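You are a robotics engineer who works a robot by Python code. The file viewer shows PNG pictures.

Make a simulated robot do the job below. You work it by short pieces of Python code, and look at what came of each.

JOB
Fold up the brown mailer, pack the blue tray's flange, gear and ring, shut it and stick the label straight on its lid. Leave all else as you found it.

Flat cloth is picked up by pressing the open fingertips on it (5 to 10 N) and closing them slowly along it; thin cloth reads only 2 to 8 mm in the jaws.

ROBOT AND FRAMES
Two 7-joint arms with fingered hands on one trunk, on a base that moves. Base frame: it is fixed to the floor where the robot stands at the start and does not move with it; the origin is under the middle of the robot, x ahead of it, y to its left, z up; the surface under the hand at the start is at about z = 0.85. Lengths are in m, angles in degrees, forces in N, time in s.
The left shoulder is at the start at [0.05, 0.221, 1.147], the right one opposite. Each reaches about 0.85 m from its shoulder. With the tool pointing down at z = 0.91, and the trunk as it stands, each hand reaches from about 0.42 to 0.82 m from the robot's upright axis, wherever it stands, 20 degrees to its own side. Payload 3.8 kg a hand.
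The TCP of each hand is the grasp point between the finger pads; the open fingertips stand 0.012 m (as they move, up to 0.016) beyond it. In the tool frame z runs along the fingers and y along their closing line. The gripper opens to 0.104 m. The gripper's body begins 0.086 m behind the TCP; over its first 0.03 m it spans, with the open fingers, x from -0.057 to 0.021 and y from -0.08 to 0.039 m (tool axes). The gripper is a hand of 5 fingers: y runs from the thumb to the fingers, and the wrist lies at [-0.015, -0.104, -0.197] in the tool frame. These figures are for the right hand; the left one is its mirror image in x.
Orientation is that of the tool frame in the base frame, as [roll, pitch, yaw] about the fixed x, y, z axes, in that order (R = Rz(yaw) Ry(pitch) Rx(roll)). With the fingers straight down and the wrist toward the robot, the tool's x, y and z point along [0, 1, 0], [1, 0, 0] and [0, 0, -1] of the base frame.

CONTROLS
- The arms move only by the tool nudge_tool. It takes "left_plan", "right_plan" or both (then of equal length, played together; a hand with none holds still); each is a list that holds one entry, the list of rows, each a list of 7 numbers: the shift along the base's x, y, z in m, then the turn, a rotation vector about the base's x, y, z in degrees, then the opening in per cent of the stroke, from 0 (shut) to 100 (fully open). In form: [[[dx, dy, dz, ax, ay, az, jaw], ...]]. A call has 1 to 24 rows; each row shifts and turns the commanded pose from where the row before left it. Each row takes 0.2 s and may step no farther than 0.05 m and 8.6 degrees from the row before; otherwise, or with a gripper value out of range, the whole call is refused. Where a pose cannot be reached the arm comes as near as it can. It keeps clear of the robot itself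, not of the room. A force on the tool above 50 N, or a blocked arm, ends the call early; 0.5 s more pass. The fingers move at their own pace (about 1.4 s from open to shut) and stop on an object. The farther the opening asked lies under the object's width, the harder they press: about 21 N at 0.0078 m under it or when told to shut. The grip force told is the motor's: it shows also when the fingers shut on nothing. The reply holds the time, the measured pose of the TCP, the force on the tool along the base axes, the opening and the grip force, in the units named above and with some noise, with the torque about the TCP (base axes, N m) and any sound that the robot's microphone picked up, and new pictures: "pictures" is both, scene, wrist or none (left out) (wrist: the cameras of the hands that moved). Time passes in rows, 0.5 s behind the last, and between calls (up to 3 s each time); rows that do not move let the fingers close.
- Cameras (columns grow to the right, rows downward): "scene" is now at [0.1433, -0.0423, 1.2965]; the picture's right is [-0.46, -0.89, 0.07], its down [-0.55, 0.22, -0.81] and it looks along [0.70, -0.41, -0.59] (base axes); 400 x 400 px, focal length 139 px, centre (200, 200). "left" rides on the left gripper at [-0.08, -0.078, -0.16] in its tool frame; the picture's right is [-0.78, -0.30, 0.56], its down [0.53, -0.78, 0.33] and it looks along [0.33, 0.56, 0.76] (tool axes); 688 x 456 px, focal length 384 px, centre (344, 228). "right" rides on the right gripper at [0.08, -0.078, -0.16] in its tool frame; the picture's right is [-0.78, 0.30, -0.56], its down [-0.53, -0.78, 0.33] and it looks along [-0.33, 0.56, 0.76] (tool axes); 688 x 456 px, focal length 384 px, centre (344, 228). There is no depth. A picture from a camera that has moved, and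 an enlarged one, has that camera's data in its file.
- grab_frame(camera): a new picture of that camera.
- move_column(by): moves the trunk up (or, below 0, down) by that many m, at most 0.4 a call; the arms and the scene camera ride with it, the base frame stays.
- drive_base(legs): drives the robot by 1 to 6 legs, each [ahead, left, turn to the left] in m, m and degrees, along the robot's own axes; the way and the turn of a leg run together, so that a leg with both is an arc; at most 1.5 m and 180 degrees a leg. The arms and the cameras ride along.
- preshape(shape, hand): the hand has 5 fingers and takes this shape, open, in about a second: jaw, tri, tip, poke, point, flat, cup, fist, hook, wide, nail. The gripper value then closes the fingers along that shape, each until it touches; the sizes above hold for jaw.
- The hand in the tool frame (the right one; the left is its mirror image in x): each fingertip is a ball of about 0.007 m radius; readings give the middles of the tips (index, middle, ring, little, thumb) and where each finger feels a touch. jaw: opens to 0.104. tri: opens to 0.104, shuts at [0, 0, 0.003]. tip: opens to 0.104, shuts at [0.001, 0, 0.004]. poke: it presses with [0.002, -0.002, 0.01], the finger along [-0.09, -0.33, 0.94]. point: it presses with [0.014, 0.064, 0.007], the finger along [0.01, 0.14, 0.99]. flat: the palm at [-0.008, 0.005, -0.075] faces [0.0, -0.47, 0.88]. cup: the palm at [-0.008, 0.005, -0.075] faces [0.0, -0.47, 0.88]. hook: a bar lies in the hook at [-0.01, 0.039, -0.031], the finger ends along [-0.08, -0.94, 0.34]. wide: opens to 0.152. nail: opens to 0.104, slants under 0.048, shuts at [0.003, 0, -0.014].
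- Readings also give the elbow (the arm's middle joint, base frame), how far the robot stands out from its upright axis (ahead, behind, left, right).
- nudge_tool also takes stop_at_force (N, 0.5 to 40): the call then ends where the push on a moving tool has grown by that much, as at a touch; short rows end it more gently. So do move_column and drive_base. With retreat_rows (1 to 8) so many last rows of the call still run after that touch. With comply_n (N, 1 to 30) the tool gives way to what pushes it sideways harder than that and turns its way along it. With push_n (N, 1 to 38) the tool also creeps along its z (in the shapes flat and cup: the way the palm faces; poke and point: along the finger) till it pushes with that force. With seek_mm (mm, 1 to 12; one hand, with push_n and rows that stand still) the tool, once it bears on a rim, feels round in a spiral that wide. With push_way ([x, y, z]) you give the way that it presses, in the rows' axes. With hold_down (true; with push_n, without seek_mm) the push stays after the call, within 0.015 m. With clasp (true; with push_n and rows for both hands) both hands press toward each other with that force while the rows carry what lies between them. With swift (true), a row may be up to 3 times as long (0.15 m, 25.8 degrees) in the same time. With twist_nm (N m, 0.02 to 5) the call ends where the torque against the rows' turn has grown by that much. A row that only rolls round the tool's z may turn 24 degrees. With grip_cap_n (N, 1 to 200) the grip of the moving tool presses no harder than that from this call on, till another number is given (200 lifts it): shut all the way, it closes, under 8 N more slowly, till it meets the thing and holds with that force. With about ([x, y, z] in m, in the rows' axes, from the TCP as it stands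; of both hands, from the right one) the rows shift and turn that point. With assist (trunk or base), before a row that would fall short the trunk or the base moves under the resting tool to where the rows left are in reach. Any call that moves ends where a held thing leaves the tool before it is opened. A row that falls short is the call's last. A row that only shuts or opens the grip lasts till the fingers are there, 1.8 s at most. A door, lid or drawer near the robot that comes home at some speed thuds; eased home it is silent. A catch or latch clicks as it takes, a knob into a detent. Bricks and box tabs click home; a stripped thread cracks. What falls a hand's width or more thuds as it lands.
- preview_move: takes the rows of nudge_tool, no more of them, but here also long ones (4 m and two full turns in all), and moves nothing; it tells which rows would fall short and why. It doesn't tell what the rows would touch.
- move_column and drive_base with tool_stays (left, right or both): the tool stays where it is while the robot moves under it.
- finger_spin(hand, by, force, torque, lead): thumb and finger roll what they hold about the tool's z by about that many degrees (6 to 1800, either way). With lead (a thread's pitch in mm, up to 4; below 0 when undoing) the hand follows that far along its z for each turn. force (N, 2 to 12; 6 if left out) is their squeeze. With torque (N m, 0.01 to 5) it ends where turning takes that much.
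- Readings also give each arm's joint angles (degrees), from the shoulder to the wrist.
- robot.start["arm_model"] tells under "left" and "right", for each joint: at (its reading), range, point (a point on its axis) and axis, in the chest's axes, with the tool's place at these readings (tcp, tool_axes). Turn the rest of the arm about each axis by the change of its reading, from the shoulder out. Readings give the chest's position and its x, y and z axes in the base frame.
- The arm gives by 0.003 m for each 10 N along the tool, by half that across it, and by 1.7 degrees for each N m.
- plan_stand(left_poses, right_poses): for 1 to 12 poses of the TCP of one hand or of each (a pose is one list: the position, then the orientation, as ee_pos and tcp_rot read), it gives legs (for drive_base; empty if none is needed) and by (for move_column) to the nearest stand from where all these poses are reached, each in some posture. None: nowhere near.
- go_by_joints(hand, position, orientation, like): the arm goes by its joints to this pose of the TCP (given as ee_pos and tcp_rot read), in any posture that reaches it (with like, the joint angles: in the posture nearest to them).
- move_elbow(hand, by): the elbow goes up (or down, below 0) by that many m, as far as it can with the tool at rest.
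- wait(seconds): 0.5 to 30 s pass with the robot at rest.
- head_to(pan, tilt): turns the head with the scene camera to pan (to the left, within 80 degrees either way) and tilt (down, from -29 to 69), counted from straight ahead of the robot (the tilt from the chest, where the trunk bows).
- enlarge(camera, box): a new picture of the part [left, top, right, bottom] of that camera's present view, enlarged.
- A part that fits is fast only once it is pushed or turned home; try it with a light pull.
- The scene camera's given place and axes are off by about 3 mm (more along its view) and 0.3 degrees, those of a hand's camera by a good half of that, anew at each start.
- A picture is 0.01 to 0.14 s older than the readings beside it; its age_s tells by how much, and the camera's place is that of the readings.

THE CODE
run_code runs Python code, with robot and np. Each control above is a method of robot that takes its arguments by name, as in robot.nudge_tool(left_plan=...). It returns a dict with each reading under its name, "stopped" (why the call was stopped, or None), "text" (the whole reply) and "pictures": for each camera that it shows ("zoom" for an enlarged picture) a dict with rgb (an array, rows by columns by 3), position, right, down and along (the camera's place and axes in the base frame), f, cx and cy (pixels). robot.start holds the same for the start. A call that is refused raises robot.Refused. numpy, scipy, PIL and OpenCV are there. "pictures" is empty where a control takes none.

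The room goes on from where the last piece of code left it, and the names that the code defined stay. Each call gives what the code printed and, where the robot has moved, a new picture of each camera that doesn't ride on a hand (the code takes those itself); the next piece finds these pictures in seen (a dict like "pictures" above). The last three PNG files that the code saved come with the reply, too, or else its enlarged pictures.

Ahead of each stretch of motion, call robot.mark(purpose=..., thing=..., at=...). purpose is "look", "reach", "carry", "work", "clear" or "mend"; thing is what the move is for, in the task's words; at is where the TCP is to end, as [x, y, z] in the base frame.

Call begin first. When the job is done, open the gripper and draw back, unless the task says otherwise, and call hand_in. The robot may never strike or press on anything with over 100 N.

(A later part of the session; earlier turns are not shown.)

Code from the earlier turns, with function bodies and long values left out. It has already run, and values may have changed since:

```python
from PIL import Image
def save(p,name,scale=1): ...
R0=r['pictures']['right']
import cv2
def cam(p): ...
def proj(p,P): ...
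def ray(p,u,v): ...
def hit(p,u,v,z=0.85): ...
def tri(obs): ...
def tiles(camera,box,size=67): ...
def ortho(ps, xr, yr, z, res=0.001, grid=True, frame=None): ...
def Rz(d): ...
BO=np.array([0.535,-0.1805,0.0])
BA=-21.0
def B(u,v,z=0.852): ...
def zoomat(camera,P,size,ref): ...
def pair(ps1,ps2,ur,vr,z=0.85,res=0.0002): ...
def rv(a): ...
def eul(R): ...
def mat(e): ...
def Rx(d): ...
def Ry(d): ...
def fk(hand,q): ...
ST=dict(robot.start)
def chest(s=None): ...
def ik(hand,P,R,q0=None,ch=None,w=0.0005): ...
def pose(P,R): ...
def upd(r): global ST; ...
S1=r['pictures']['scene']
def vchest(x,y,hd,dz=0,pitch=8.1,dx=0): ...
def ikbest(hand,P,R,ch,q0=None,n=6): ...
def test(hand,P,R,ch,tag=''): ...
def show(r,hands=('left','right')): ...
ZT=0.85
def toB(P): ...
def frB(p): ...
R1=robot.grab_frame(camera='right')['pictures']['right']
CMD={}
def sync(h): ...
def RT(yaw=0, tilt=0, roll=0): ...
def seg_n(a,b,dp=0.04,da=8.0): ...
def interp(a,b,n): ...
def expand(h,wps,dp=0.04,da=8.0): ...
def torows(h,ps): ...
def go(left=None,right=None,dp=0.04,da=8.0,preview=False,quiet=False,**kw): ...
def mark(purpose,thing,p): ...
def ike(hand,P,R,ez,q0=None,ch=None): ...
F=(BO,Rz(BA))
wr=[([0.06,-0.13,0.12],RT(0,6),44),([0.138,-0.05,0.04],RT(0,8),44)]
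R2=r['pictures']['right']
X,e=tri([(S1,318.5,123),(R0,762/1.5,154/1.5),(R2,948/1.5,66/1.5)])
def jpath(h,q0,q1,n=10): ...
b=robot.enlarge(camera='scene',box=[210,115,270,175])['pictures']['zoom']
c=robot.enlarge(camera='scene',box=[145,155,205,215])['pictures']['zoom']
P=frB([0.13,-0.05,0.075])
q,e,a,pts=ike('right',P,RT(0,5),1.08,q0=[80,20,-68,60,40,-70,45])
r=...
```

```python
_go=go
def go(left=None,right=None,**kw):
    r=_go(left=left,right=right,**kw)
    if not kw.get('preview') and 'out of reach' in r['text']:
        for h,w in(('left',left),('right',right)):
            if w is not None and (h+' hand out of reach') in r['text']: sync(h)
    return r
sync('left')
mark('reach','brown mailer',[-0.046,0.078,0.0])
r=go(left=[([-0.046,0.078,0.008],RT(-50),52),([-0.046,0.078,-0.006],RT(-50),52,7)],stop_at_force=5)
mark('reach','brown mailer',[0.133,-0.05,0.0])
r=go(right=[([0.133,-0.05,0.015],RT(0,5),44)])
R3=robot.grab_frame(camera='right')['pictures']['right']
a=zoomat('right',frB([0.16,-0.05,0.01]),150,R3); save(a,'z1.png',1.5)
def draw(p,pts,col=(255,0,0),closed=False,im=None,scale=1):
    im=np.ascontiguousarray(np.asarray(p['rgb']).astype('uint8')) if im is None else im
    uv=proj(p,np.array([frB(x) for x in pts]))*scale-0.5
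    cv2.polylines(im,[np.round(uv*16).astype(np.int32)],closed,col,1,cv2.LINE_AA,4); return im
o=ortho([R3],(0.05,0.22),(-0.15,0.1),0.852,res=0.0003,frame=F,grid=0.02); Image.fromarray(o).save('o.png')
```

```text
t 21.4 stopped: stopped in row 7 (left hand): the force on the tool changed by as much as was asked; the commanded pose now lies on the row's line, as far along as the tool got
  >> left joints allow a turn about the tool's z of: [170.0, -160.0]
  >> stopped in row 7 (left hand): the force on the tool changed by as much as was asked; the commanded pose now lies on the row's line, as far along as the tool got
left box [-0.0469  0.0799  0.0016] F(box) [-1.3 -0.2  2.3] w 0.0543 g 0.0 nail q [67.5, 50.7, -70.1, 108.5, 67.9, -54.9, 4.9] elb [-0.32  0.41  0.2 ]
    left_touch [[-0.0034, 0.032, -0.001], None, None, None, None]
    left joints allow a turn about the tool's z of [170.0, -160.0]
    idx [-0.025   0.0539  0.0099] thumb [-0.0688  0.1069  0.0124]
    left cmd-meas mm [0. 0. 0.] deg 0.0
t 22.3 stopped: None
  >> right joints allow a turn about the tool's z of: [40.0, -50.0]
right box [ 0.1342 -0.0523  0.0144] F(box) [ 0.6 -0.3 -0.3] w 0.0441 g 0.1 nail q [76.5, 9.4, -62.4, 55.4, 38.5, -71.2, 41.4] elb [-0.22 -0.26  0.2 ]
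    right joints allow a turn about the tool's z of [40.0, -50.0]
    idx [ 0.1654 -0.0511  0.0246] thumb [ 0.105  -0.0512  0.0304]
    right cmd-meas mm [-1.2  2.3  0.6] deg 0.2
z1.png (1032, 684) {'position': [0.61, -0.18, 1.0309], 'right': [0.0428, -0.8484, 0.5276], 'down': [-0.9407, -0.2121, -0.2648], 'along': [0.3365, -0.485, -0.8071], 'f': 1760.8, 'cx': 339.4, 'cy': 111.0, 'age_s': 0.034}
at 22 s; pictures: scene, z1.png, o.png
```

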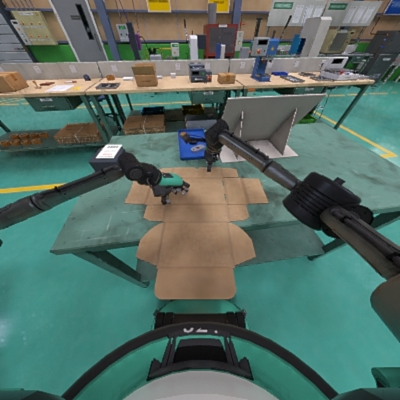

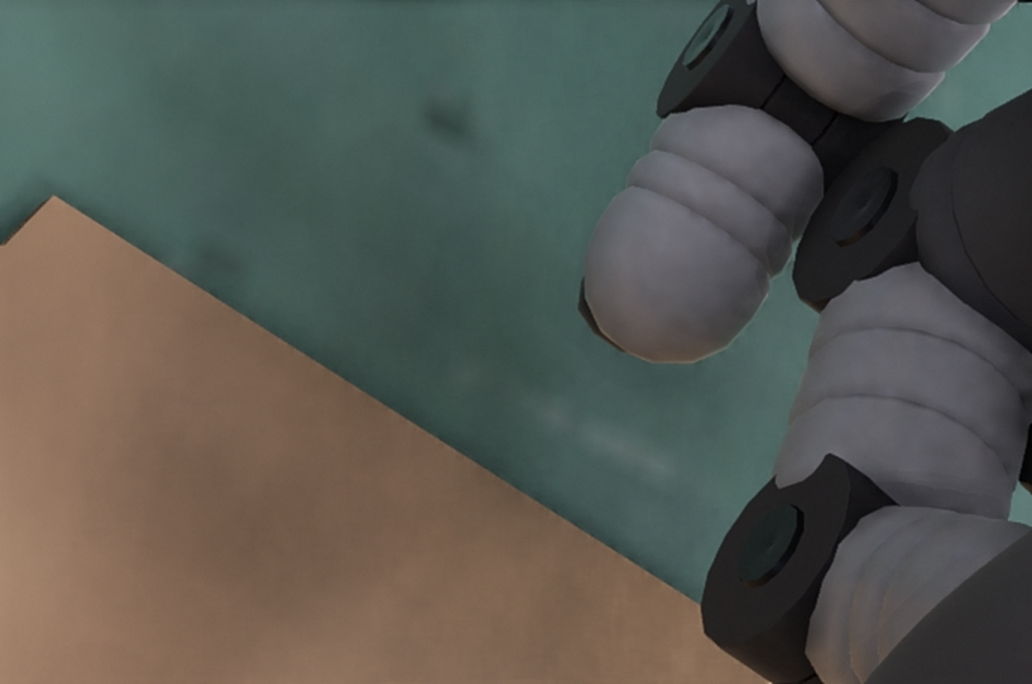

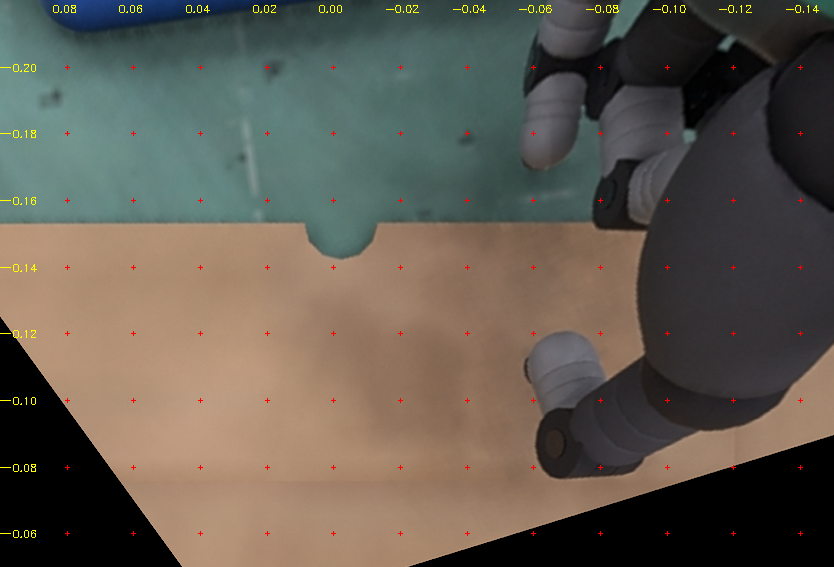

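```python
def cur(h): return toB(CMD[h][0])
r=go(left=[(cur('left')+[0,0,-0.0015],None,None,2)],right=[([0.132,-0.05,0.005],None,None,2)],quiet=True)
r=go(right=[([0.132,-0.05,-0.006],None,None,7)],stop_at_force=3)
mark('work','brown mailer',[0.122,-0.05,0.0])
p=cur('right')
r=go(right=[(p+[-0.009,0,0],None,None,6),(None,None,None,2)],push_n=3); show(r,['left'])
R3=robot.grab_frame(camera='right')['pictures']['right']
a=zoomat('right',frB([0.155,-0.05,0.005]),120,R3); save(a,'z1.png',1.5)
o=ortho([R3],(0.05,0.22),(-0.15,0.1),0.852,res=0.0003,frame=F,grid=0.02); Image.fromarray(o).save('o.png')
```

```text
t 25.9 stopped: stopped in row 7 (right hand): the force on the tool changed by as much as was asked; the commanded pose now lies on the row's line, as far along as the tool got
  >> right joints allow a turn about the tool's z of: [40.0, -50.0]
  >> stopped in row 7 (right hand): the force on the tool changed by as much as was asked; the commanded pose now lies on the row's line, as far along as the tool got
right box [ 0.1326 -0.0496 -0.0032] F(box) [ 1.2 -0.4  1.2] w 0.0442 g 0.1 nail q [74.9, 9.0, -62.8, 54.7, 37.3, -69.3, 42.0] elb [-0.23 -0.25  0.19]
    right_touch [[0.0047, 0.0268, -0.0055], None, None, None, None]
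    right joints allow a turn about the tool's z of [40.0, -50.0]
    idx [ 0.1635 -0.0489  0.0082] thumb [ 0.1033 -0.0485  0.0128]
    right cmd-meas mm [0. 0. 0.] deg 0.0
t 27.7 stopped: None
  >> right joints allow a turn about the tool's z of: [40.0, -60.0]
right box [ 0.1234 -0.0513 -0.0028] F(box) [ 0.9 -0.3  2.3] w 0.0453 g 0.1 nail q [73.9, 10.7, -62.9, 58.5, 36.7, -70.6, 43.5] elb [-0.23 -0.26  0.19]
    right_mean force [1.12, -1.14, 3.03]
    right_touch [[0.003, 0.027, -0.008], None, None, None, None]
    right joints allow a turn about the tool's z of [40.0, -60.0]
    idx [ 0.1552 -0.0502  0.009 ] thumb [ 0.0941 -0.0502  0.0132]
    right cmd-meas mm [0. 0. 0.] deg 0.0
t 27.7 stopped: None
  >> right joints allow a turn about the tool's z of: [40.0, -60.0]
left box [-0.0466  0.0798  0.0016] F(box) [0.3 0.6 0.6] w 0.054 g 0.2 nail q [67.4, 50.8, -70.0, 108.6, 67.8, -54.7, 4.9] elb [-0.32  0.41  0.2 ]
    left_mean force [-0.22, 0.2, 0.77]
    left_touch [[-0.0026, 0.0319, -0.0015], None, None, None, [0.0033, -0.0308, -0.0015]]
    idx [-0.0252  0.0539  0.0104] thumb [-0.0692  0.1064  0.0122]
z1.png (1032, 684) {'position': [0.6015, -0.1752, 1.0126], 'right': [0.04, -0.8482, 0.5282], 'down': [-0.9407, -0.2102, -0.2665], 'along': [0.3371, -0.4861, -0.8063], 'f': 2201.0, 'cx': 235.1, 'cy': 144.9, 'age_s': 0.018}
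at 28 s; pictures: scene, z1.png, o.png
```

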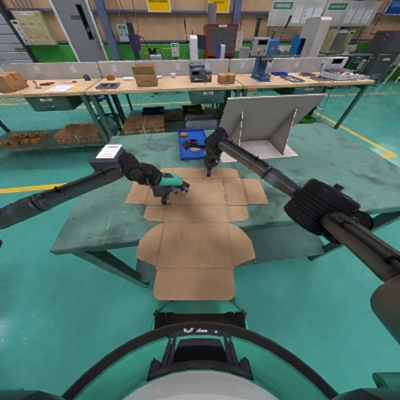

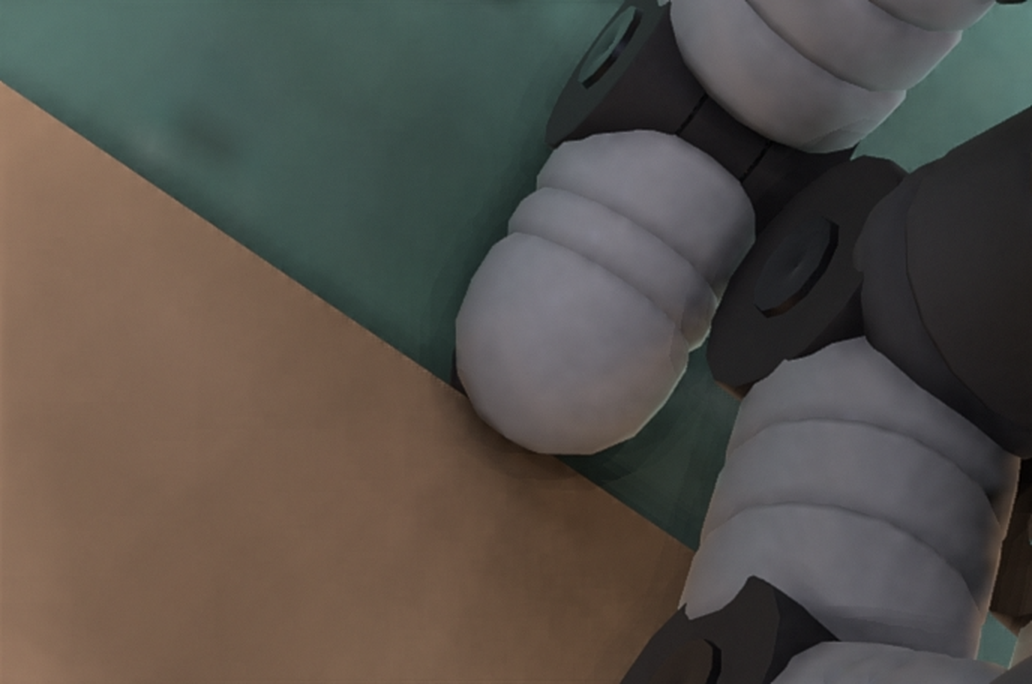

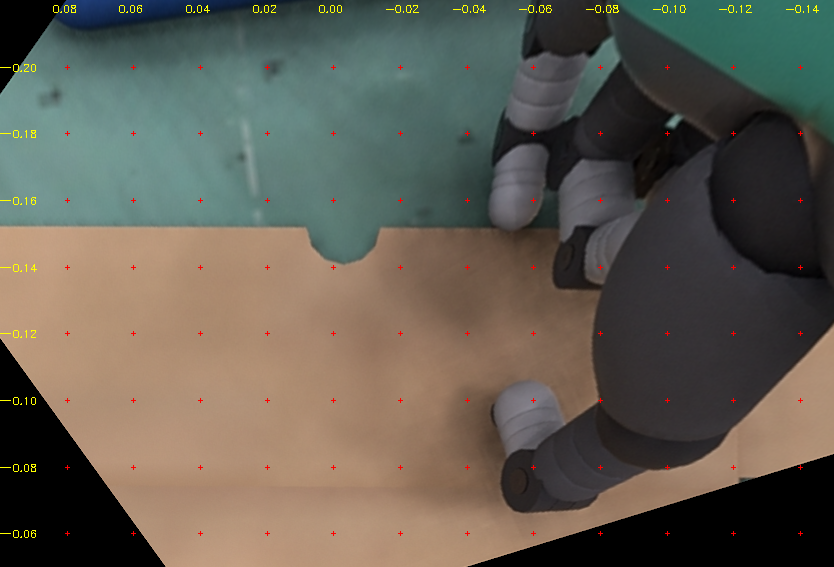

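```python
mark('work','brown mailer',cur('left'))
r=go(left=[(None,None,None,5)],push_n=8,hold_down=True); print(r['left_fingertips'])
mark('work','brown mailer',[0.119,-0.05,0.0])
p=cur('right')
r=go(right=[(p+[-0.004,0,0],None,None,4),(None,None,None,2)],push_n=3); show(r,['left']); print(r['right_fingertips'])
R3=robot.grab_frame(camera='right')['pictures']['right']
a=zoomat('right',frB([0.155,-0.05,0.005]),120,R3); save(a,'z1.png',1.5)
o=ortho([R3],(0.05,0.22),(-0.15,0.1),0.852,res=0.0003,frame=F,grid=0.02); Image.fromarray(o).save('o.png')
```

```text
t 29.2 stopped: None
  >> left joints allow a turn about the tool's z of: [160.0, -150.0]
left box [-0.0466  0.0776  0.0031] F(box) [-1.9  1.   9.3] w 0.054 g 0.0 nail q [67.2, 50.7, -70.0, 108.4, 67.5, -54.5, 5.0] elb [-0.32  0.42  0.2 ]
    left_mean force [-1.04, 1.34, 7.19]
    left_still pressing with 8
    left_touch [[-0.0032, 0.0326, -0.0015], None, None, None, [0.0025, -0.032, -0.0017]]
    left joints allow a turn about the tool's z of [160.0, -150.0]
    idx [-0.0252  0.0518  0.0119] thumb [-0.0685  0.1046  0.0138]
    left cmd-meas mm [0. 0. 0.] deg 0.0
[[-0.0002, 0.0336, -0.0087], [0.0086, -0.004, -0.0468], [0.0255, -0.0067, -0.0551], [0.0359, -0.0081, -0.0618], [0.0005, -0.0347, -0.0108]]
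t 30.7 stopped: None
  >> right joints allow a turn about the tool's z of: [50.0, -60.0]
right box [ 0.1211 -0.0523 -0.0043] F(box) [ 6.3 -2.4  3.1] w 0.0456 g 0.1 nail q [73.5, 11.3, -62.8, 59.9, 36.4, -71.2, 44.1] elb [-0.23 -0.26  0.19]
    right_mean force [5.0, -4.25, 2.84]
    right_touch [[-0.0017, 0.0281, -0.0086], None, None, None, None]
    right joints allow a turn about the tool's z of [50.0, -60.0]
    idx [ 0.1534 -0.0507  0.007 ] thumb [ 0.0918 -0.0511  0.0116]
    right cmd-meas mm [0. 0. 0.] deg 0.0
t 30.7 stopped: None
  >> right joints allow a turn about the tool's z of: [50.0, -60.0]
left box [-0.0469  0.0773  0.0033] F(box) [-3.3  1.6  9.9] w 0.0539 g 0.1 nail q [67.4, 50.6, -70.0, 108.5, 67.6, -54.9, 5.1] elb [-0.31  0.42  0.2 ]
    left_mean force [-2.03, 2.34, 9.28]
    left_still pressing with 8
    left_touch [[-0.0038, 0.0334, -0.0009], None, None, None, [0.0036, -0.0325, -0.0007]]
    idx [-0.0245  0.0507  0.0126] thumb [-0.0702  0.1048  0.0133]
[[0.0017, 0.0313, -0.0139], [-0.009, -0.0038, -0.0477], [-0.0252, -0.007, -0.0554], [-0.0354, -0.0092, -0.0619], [0.0011, -0.0305, -0.0134]]
z1.png (1032, 684) {'position': [0.598, -0.1757, 1.0134], 'right': [0.0359, -0.8488, 0.5276], 'down': [-0.9408, -0.2067, -0.2685], 'along': [0.337, -0.4867, -0.8059], 'f': 2201.0, 'cx': 240.8, 'cy': 179.3, 'age_s': 0.039}
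at 31 s; pictures: scene, z1.png, o.png
```

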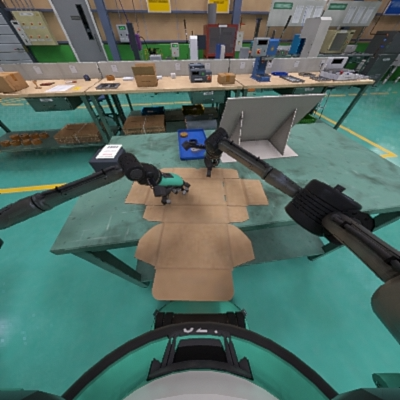

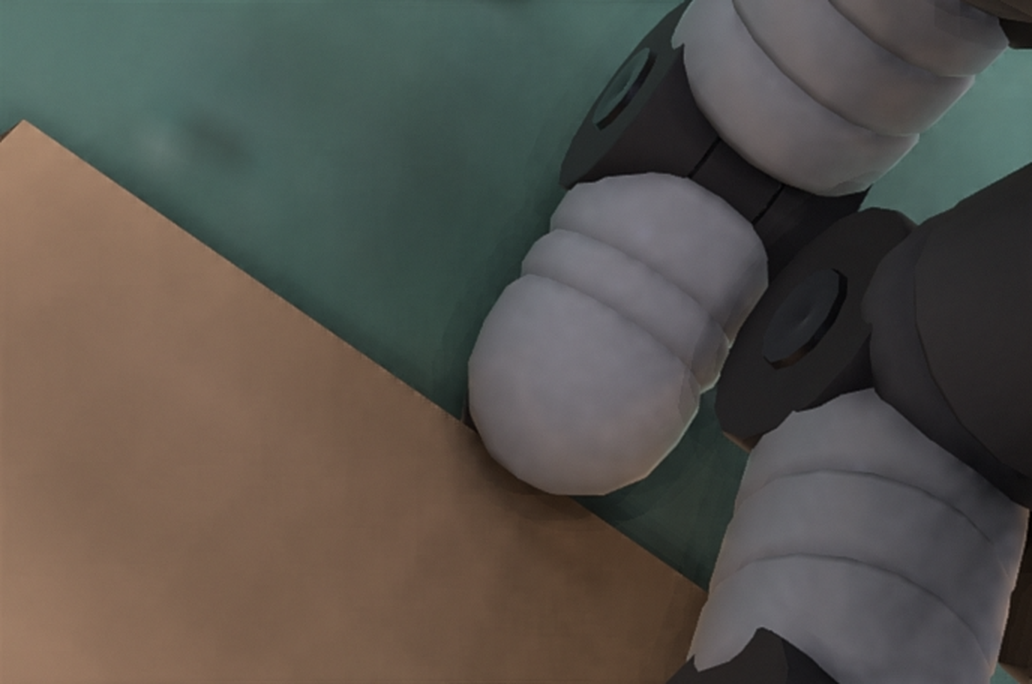

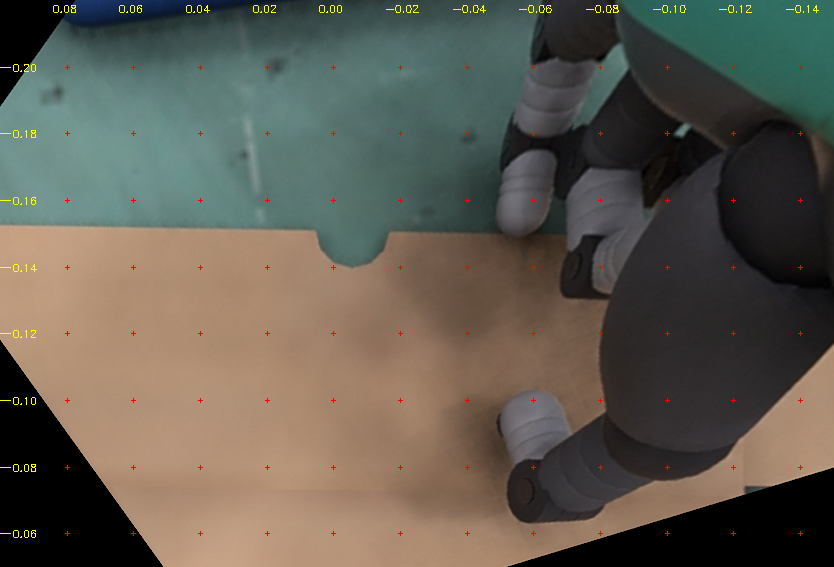

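```python
p0=cur('right').copy(); Rw=0.077
def arcp(th,R=Rw): t=np.radians(th); return p0+np.array([R*np.cos(t)-Rw,0,R*np.sin(t)])
mark('work','brown mailer',arcp(25))
r=go(right=[(arcp(t),None,None) for t in (3,7,12,18,25)]+[(None,None,None,1)]); show(r,['left']); print(r['right_fingertips'])
R3=robot.grab_frame(camera='right')['pictures']['right']; save(R3,'R.png',1.5)
a=zoomat('right',frB(arcp(25)+[0.03,0,0.005]),120,R3); save(a,'z1.png',1.5)
```

```text
t 32.2 stopped: None
  >> right joints allow a turn about the tool's z of: [50.0, -70.0]
right box [ 0.1117 -0.0503  0.0264] F(box) [-0.2 -0.2 -0.6] w 0.0445 g 0.0 nail q [74.8, 12.7, -61.5, 64.7, 37.3, -75.9, 44.6] elb [-0.23 -0.27  0.19]
    right joints allow a turn about the tool's z of [50.0, -70.0]
    idx [ 0.1425 -0.0499  0.0378] thumb [ 0.0825 -0.0492  0.0424]
    right cmd-meas mm [ 2.1 -2.   1.8] deg 0.4
t 32.2 stopped: None
  >> right joints allow a turn about the tool's z of: [50.0, -70.0]
left box [-0.0466  0.0773  0.0032] F(box) [-1.5  0.4  5.5] w 0.0539 g 0.0 nail q [67.3, 50.5, -70.0, 108.3, 67.6, -54.7, 4.9] elb [-0.31  0.42  0.2 ]
    left_still pressing with 8
    left_touch [[-0.0031, 0.0329, -0.0006], None, None, None, [0.0043, -0.0315, -0.0016]]
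    idx [-0.0247  0.0512  0.0126] thumb [-0.0699  0.1048  0.0131]
[[0.0006, 0.0296, -0.014], [-0.009, -0.0038, -0.0477], [-0.0252, -0.007, -0.0554], [-0.0354, -0.0092, -0.0619], [0.0011, -0.0305, -0.0134]]
R.png (1032, 684) {'position': [0.5924, -0.1707, 1.0433], 'right': [0.0407, -0.8496, 0.5259], 'down': [-0.9407, -0.2099, -0.2664], 'along': [0.3368, -0.4839, -0.8077], 'f': 383.9, 'cx': 344.0, 'cy': 228.0, 'age_s': 0.023}
z1.png (1032, 684) {'position': [0.5924, -0.1707, 1.0433], 'right': [0.0407, -0.8496, 0.5259], 'down': [-0.9407, -0.2099, -0.2664], 'along': [0.3368, -0.4839, -0.8077], 'f': 2201.0, 'cx': 217.9, 'cy': 110.5, 'age_s': 0.023}
at 32 s; pictures: scene, R.png, z1.png
```

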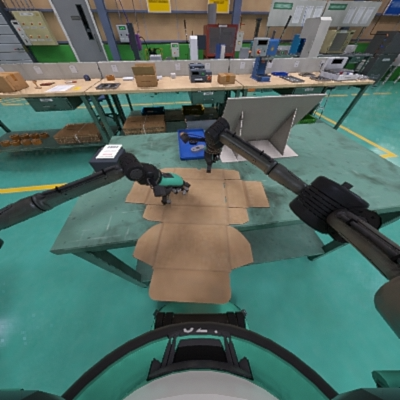

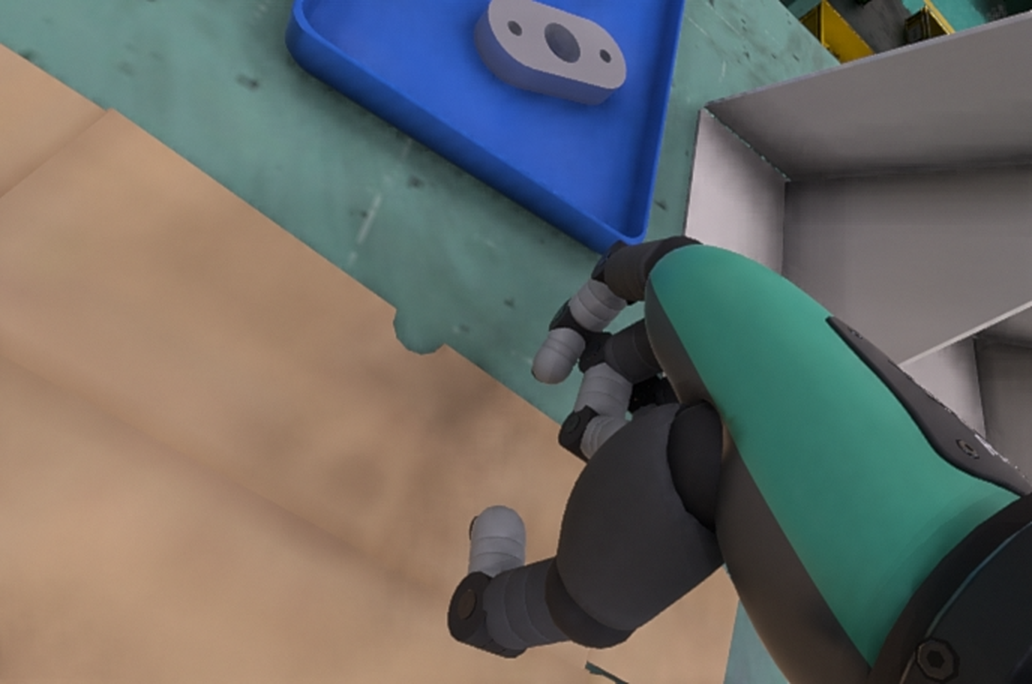

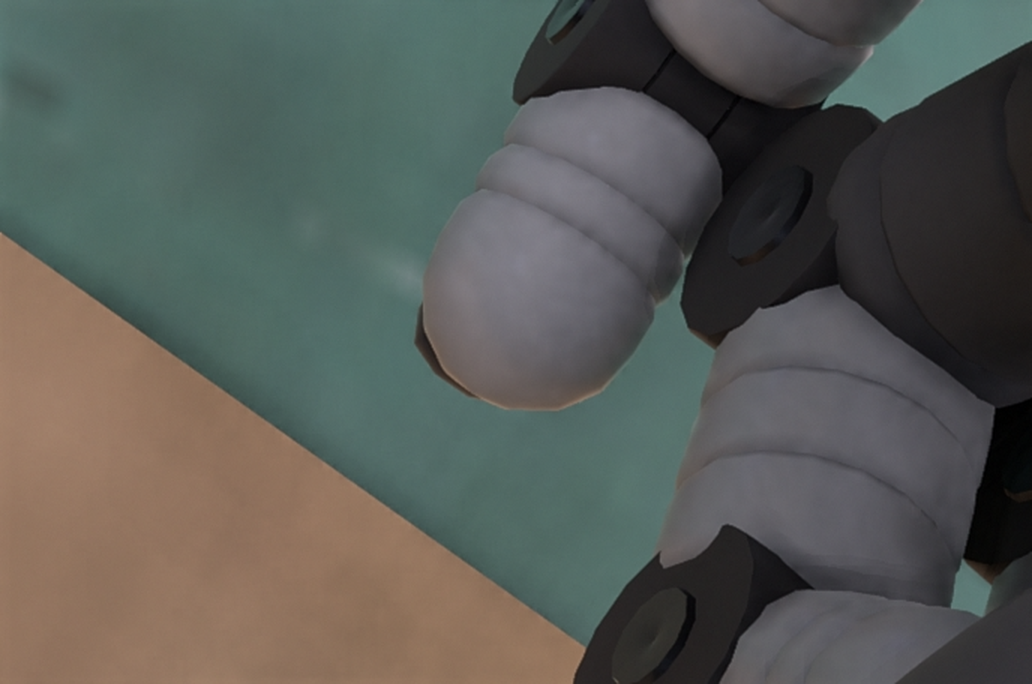

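```python
T3=tiles('scene',[120,160,280,305])
o=ortho(T3,(-0.42,0.2),(-0.32,0.32),0.852,res=0.0005,frame=F); Image.fromarray(o).save('o.png')
o=ortho([R3],(0.05,0.22),(-0.15,0.15),0.852,res=0.0003,frame=F,grid=0.02); Image.fromarray(o).save('o2.png')
Lp=robot.grab_frame(camera='left')['pictures']['left']; save(Lp,'L.png',1.5)
```

```text
L.png (1032, 684) {'position': [0.4189, -0.0442, 1.0114], 'right': [-0.8303, 0.0294, -0.5564], 'down': [0.2555, 0.9075, -0.3334], 'along': [0.4952, -0.419, -0.7611], 'f': 383.9, 'cx': 344.0, 'cy': 228.0, 'age_s': 0.031}
at 32 s; pictures: o.png, o2.png, L.png
```

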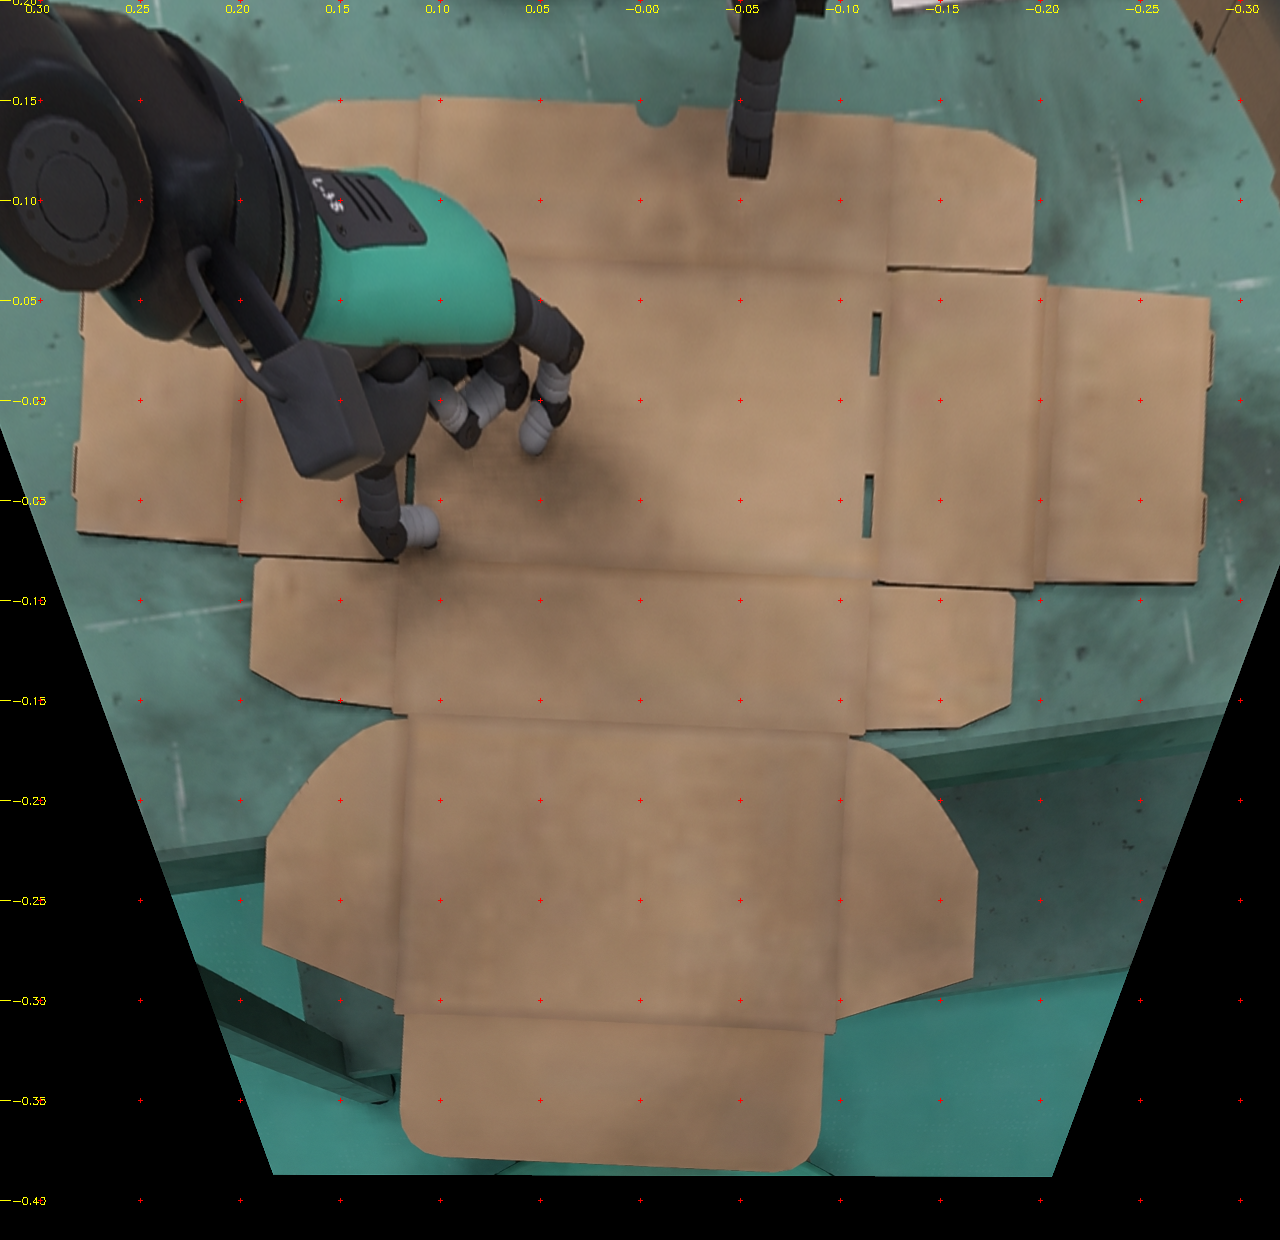

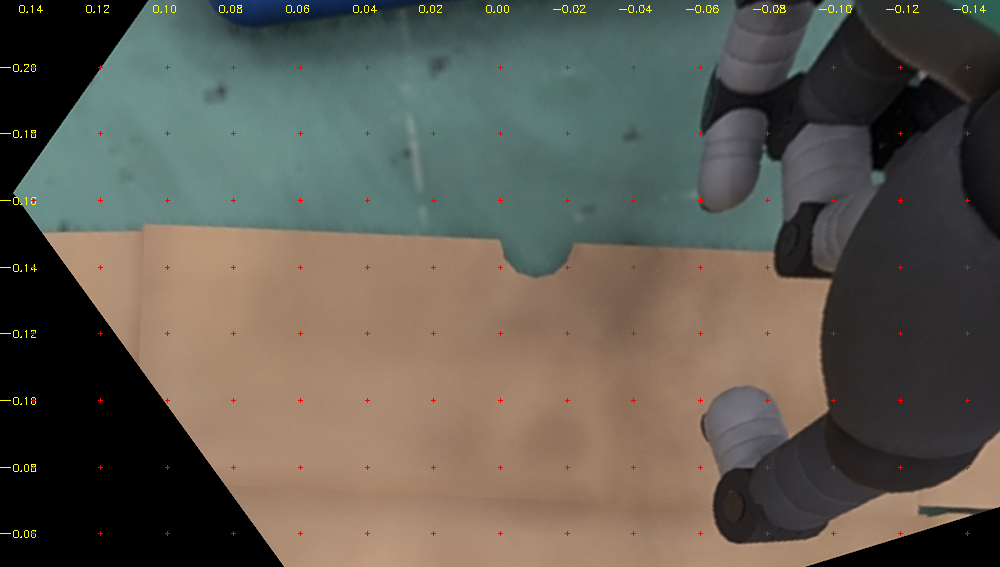

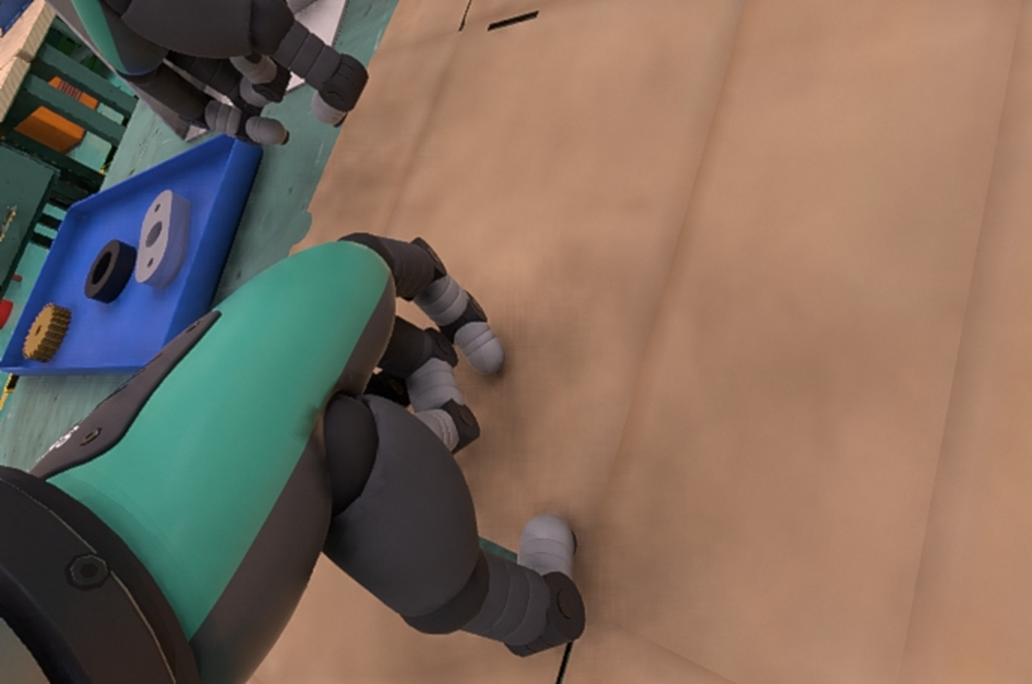

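```python
def tips(h):
    P=np.array(ST[h+'_ee_pos']); R=mat(ST[h+'_tcp_rot']); return np.array([toB(P+R@np.array(t)) for t in ST[h+'_fingertips']])
a=zoomat('left',frB((tips('right')[0]+tips('right')[4])/2+[0,0,0.01]),140,Lp); save(a,'z1.png',2)
ZN=a
# rectified side view: plane v = const through the right index tip
def side(ps,v,ur,zr,res=0.0001):
    # picture: right = -u (toward robot), up = z
    Rf=Rz(BA)@np.array([[0,1,0],[0,0,1],[1,0,0.]])
    return ortho(ps,zr,ur,v,res=res,frame=(BO+np.array([0,0,ZT]),Rf),grid=0.01)
o=side([a],tips('right')[0][1],(0.06,0.18),(0.015,0.085)); Image.fromarray(o).save('o.png'); print(tips('right'))
```

```text
z1.png (1376, 912) {'position': [0.4189, -0.0442, 1.0114], 'right': [-0.8303, 0.0294, -0.5564], 'down': [0.2555, 0.9075, -0.3334], 'along': [0.4952, -0.419, -0.7611], 'f': 1886.5, 'cx': 1115.5, 'cy': 999.5, 'age_s': 0.031}
[[ 0.14245525 -0.04986106  0.0377699 ]
 [ 0.1120855  -0.059546    0.0742019 ]
 [ 0.1095121  -0.07577852  0.08206657]
 [ 0.10785127 -0.08600755  0.08868008]
 [ 0.08253368 -0.04917619  0.0424128 ]]
at 32 s; pictures: z1.png, o.png
```

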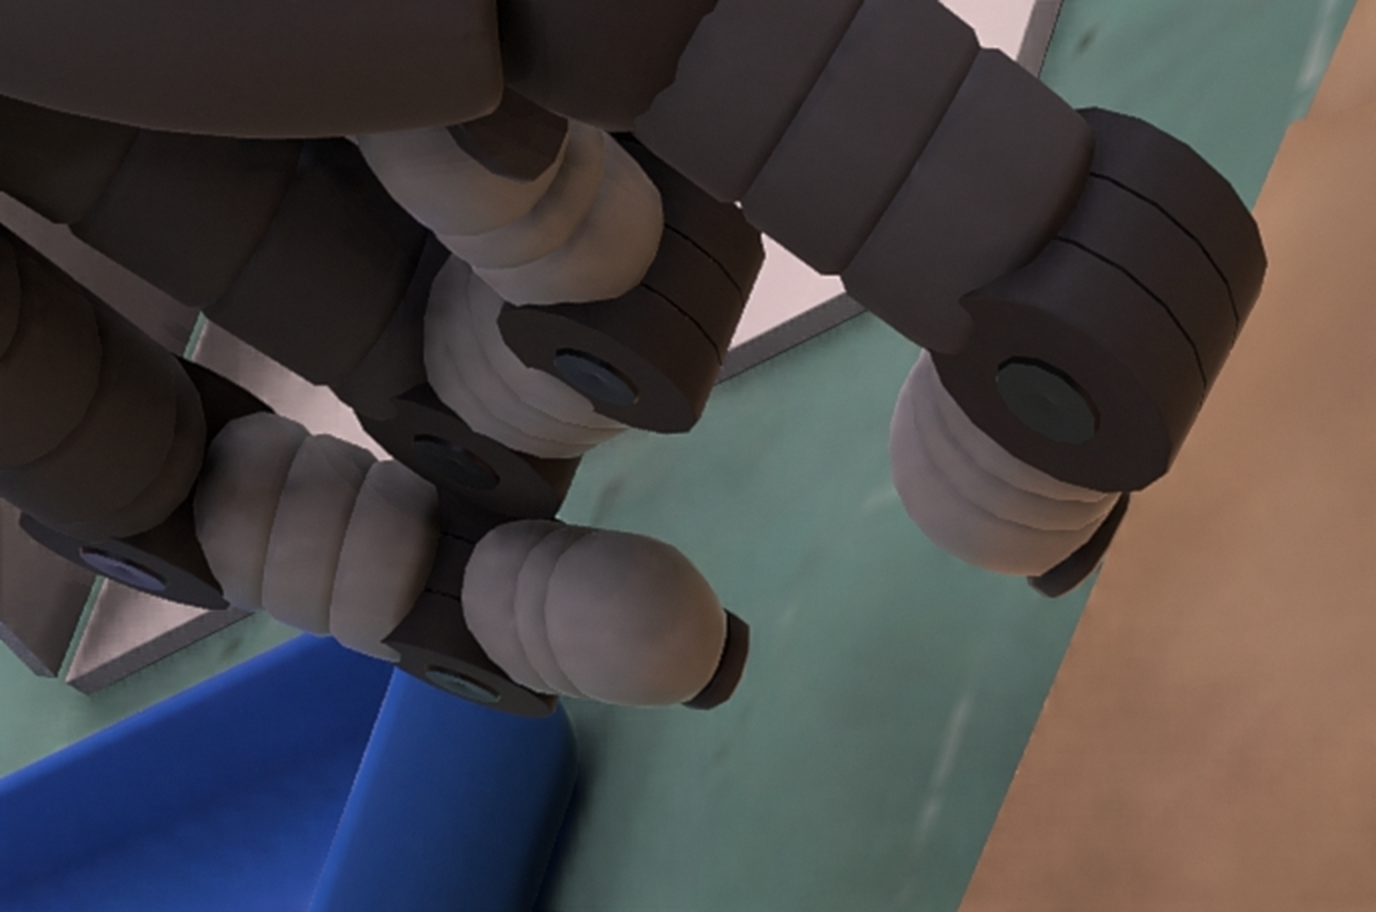

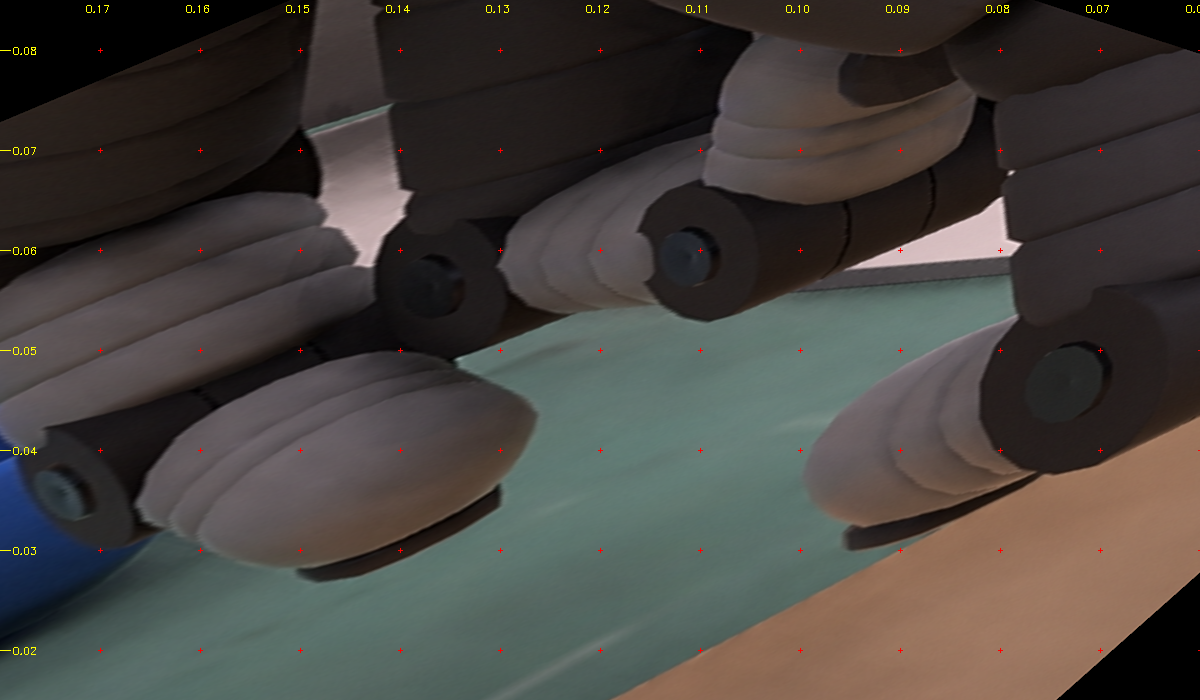

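```python
def reframe(du,dv,dang):
    global BO,BA,F
    BO=BO+Rz(BA)@np.array([du,dv,0]); BA=BA+dang; F=(BO,Rz(BA))
reframe(-0.007,-0.002,-2.65)
def mir(pl,su=1,sv=1): return [(su*u,sv*v) for u,v in pl]
EAR=[(0.079,0.118),(0.079,0.186),(0.083,0.190),(0.137,0.190),(0.149,0.166),(0.152,0.118)]
PAN={'base':(None,None,None,[(-0.077,-0.121),(0.077,-0.121),(0.077,0.121),(-0.077,0.121)]),
 'front':('base',(0.077,0),(1,0),[(0.077,-0.118),(0.154,-0.118),(0.154,-0.01),(0.144,0),(0.154,0.01),(0.154,0.118),(0.077,0.118)]),
 'back':('base',(-0.077,0),(-1,0),[(-0.077,-0.118),(-0.155,-0.118),(-0.155,0.118),(-0.077,0.118)]),
 'lid':('back',(-0.155,0),(-1,0),[(-0.155,-0.1105),(-0.304,-0.1105),(-0.304,0.1105),(-0.155,0.1105)]),
 'tuck':('lid',(-0.303,0),(-1,0),[(-0.303,-0.105),(-0.355,-0.105),(-0.369,-0.099),(-0.375,-0.085),(-0.375,0.085),(-0.369,0.099),(-0.355,0.105),(-0.303,0.105)])}
for s,sv in(('L',1),('R',-1)):
    PAN['fe'+s]=('front',(0,sv*0.118),(0,sv),mir(EAR,1,sv))
    PAN['be'+s]=('back',(0,sv*0.118),(0,sv),mir(EAR,-1,sv))
    PAN['wing'+s]=('lid',(0,sv*0.1105),(0,sv),mir([(-0.157,0.1105),(-0.160,0.125),(-0.175,0.147),(-0.195,0.164),(-0.220,0.178),(-0.273,0.178),(-0.297,0.1105)],1,sv))
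    PAN['out'+s]=('base',(0,sv*0.121),(0,sv),mir([(-0.078,0.121),(0.078,0.121),(0.078,0.199),(-0.078,0.199)],1,sv))
    PAN['roll'+s]=('out'+s,(0,sv*0.199),(0,sv),mir([(-0.074,0.199),(0.074,0.199),(0.074,0.205),(-0.074,0.205)],1,sv))
    PAN['in'+s]=('roll'+s,(0,sv*0.205),(0,sv),mir([(-0.074,0.205),(0.074,0.205),(0.071,0.280),(0.055,0.280),(0.053,0.283),(0.027,0.283),(0.025,0.280),(-0.025,0.280),(-0.027,0.283),(-0.053,0.283),(-0.055,0.280),(-0.071,0.280)],1,sv))
ANG={k:0.0 for k in PAN}
ZB=0.0015
def ptf(name,A):
    par,hp,d,_=PAN[name]
    if par is None: return Rz(A.get('yaw',0)),np.array([A.get('du',0),A.get('dv',0),ZB])
    R,t=ptf(par,A); ax=np.cross([d[0],d[1],0],[0,0,1.]); Ri=rv(ax*np.radians(A[name])); p=np.array([hp[0],hp[1],0])
    return R@Ri, R@(p-Ri@p)+t
def ppt(name,u,v,A=None,w=0):
    R,t=ptf(name,A or ANG); return R@np.array([u,v,w])+t
def overlay(p,A=None,names=None,scale=1,col=(255,255,0)):
    A=A or ANG; im=np.ascontiguousarray(np.asarray(p['rgb']).astype('uint8'))
    if scale!=1: im=cv2.resize(im,None,fx=scale,fy=scale,interpolation=cv2.INTER_CUBIC)
    for k in (names or PAN):
        pts=[ppt(k,u,v,A) for u,v in PAN[k][3]]
        if min((frB(x)-cam(p)[0])@cam(p)[3] for x in pts)>0.02: draw(p,pts,col,True,im,scale)
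    for sv in(1,-1):
        for su in(1,-1): draw(p,[ppt('base',su*a,sv*b,A) for a,b in((0.024,0.1125),(0.056,0.1125),(0.056,0.117),(0.024,0.117))],(255,0,0),True,im,scale)
    return im
def mosaic(camera,box,k=5):
    # one sharp picture of a part of a camera's view, as a picture dict
    l,t,rr,b=box; ps=[]
    base=robot.grab_frame(camera=camera)['pictures'][camera]; h,w=base['rgb'].shape[:2]
    sx=int(w/k); sy=int(h/k)
    xs=np.linspace(l,max(l,rr-sx),max(1,int(np.ceil((rr-l)/(sx-3))))); ys=np.linspace(t,max(t,b-sy),max(1,int(np.ceil((b-t)/(sy-3)))))
    out=dict(base); out['f']=base['f']*k; out['cx']=(base['cx']-l)*k; out['cy']=(base['cy']-t)*k
    im=np.zeros(((b-t)*k,(rr-l)*k,3),np.uint8); U,V=np.meshgrid(np.arange(im.shape[1])+0.5,np.arange(im.shape[0])+0.5); best=np.full(U.shape,-1.)
    for y in ys:
        for x in xs:
            x=int(min(x,w-sx)); y=int(min(y,h-sy))
            z=robot.enlarge(camera=camera,box=[x,y,x+sx,y+sy])['pictures']['zoom']
            u=(U-out['cx'])*z['f']/out['f']+z['cx']; v=(V-out['cy'])*z['f']/out['f']+z['cy']; hh,ww=z['rgb'].shape[:2]
            m=np.minimum(np.minimum(u,ww-u),np.minimum(v,hh-v)); s=(m>best)&(m>0)
            wr=cv2.remap(np.asarray(z['rgb']).astype('uint8'),(u-0.5).astype('float32'),(v-0.5).astype('float32'),cv2.INTER_LINEAR); im[s]=wr[s]; best[s]=m[s]
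    out['rgb']=im; return out
def png(im,name): Image.fromarray(np.asarray(im).astype('uint8')).save(name)
SM=mosaic('scene',[110,130,290,310],6); png(overlay(SM),'o.png')
png(overlay(R3,scale=1.5),'R.png')
print(tips('left'))
```

```text
[[-0.02011443  0.0523733   0.01255914]
 [-0.0395686   0.08628191  0.04997787]
 [-0.02889671  0.09968259  0.05824363]
 [-0.02215303  0.10773979  0.06492302]
 [-0.06778126  0.10377756  0.01313784]]
at 32 s; pictures: o.png, R.png
```

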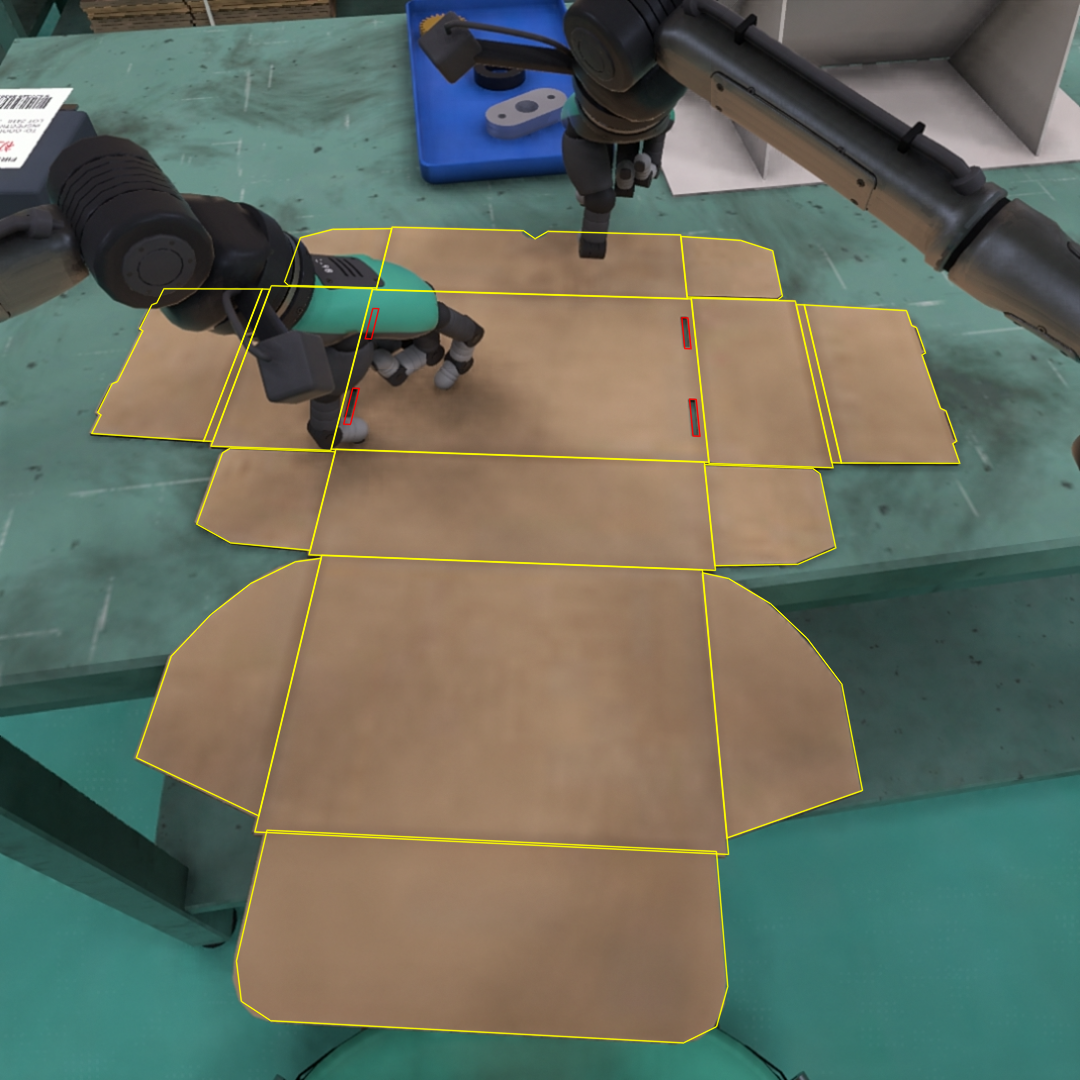

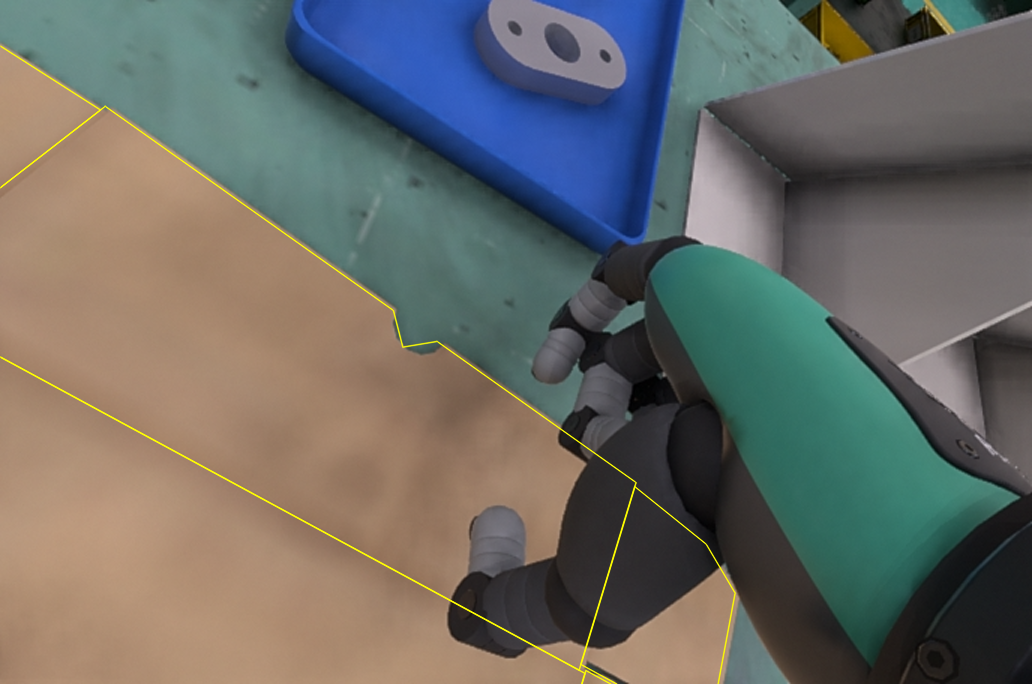

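```python
def tcp_for(tip,R,off): return np.asarray(tip,float)-Rz(BA).T@R@np.asarray(off,float)
IDX=np.array([0.0012,0.0301,-0.0133])
sync('right'); sync('left')
Rs=RT(40,8)
w=[(tcp_for([0.166,0.04,0.02],Rs,IDX),Rs,44)]
go(right=w+[(tcp_for([0.150,0.04,0.008],Rs,IDX),Rs,44),(tcp_for([0.125,0.04,0.066],Rs,IDX),Rs,44),(tcp_for([0.08,0.04,0.075],Rs,IDX),Rs,44),(tcp_for([0.04,0.04,0.06],Rs,IDX),Rs,44)],preview=True)
for tp in([0.166,0.04,0.02],[0.04,0.04,0.06]):
    q,e,a,pts=ik('right',frB(tcp_for(tp,Rs,IDX)),Rs); print(q.round(0),e,a,toB(pts[5]).round(3))
```

```text
12 rows; preview: every row is in reach
right fingertips at the last pose, as now bent (base frame): [[0.581, -0.16, 0.912], [0.556, -0.177, 0.95], [0.559, -0.193, 0.958], [0.561, -0.204, 0.965], [0.524, -0.177, 0.92]]
[ 83.  -8. -52.  23.  54. -62. -14.] 1.1992460439436105e-05 0.003526139267665462 [ 0.094 -0.041  0.221]
[ 72.  17. -62.  84.  53. -78.  19.] 4.3835186889679725e-07 0.00024055653329980078 [-0.032 -0.042  0.261]
at 32 s; pictures: scene
```

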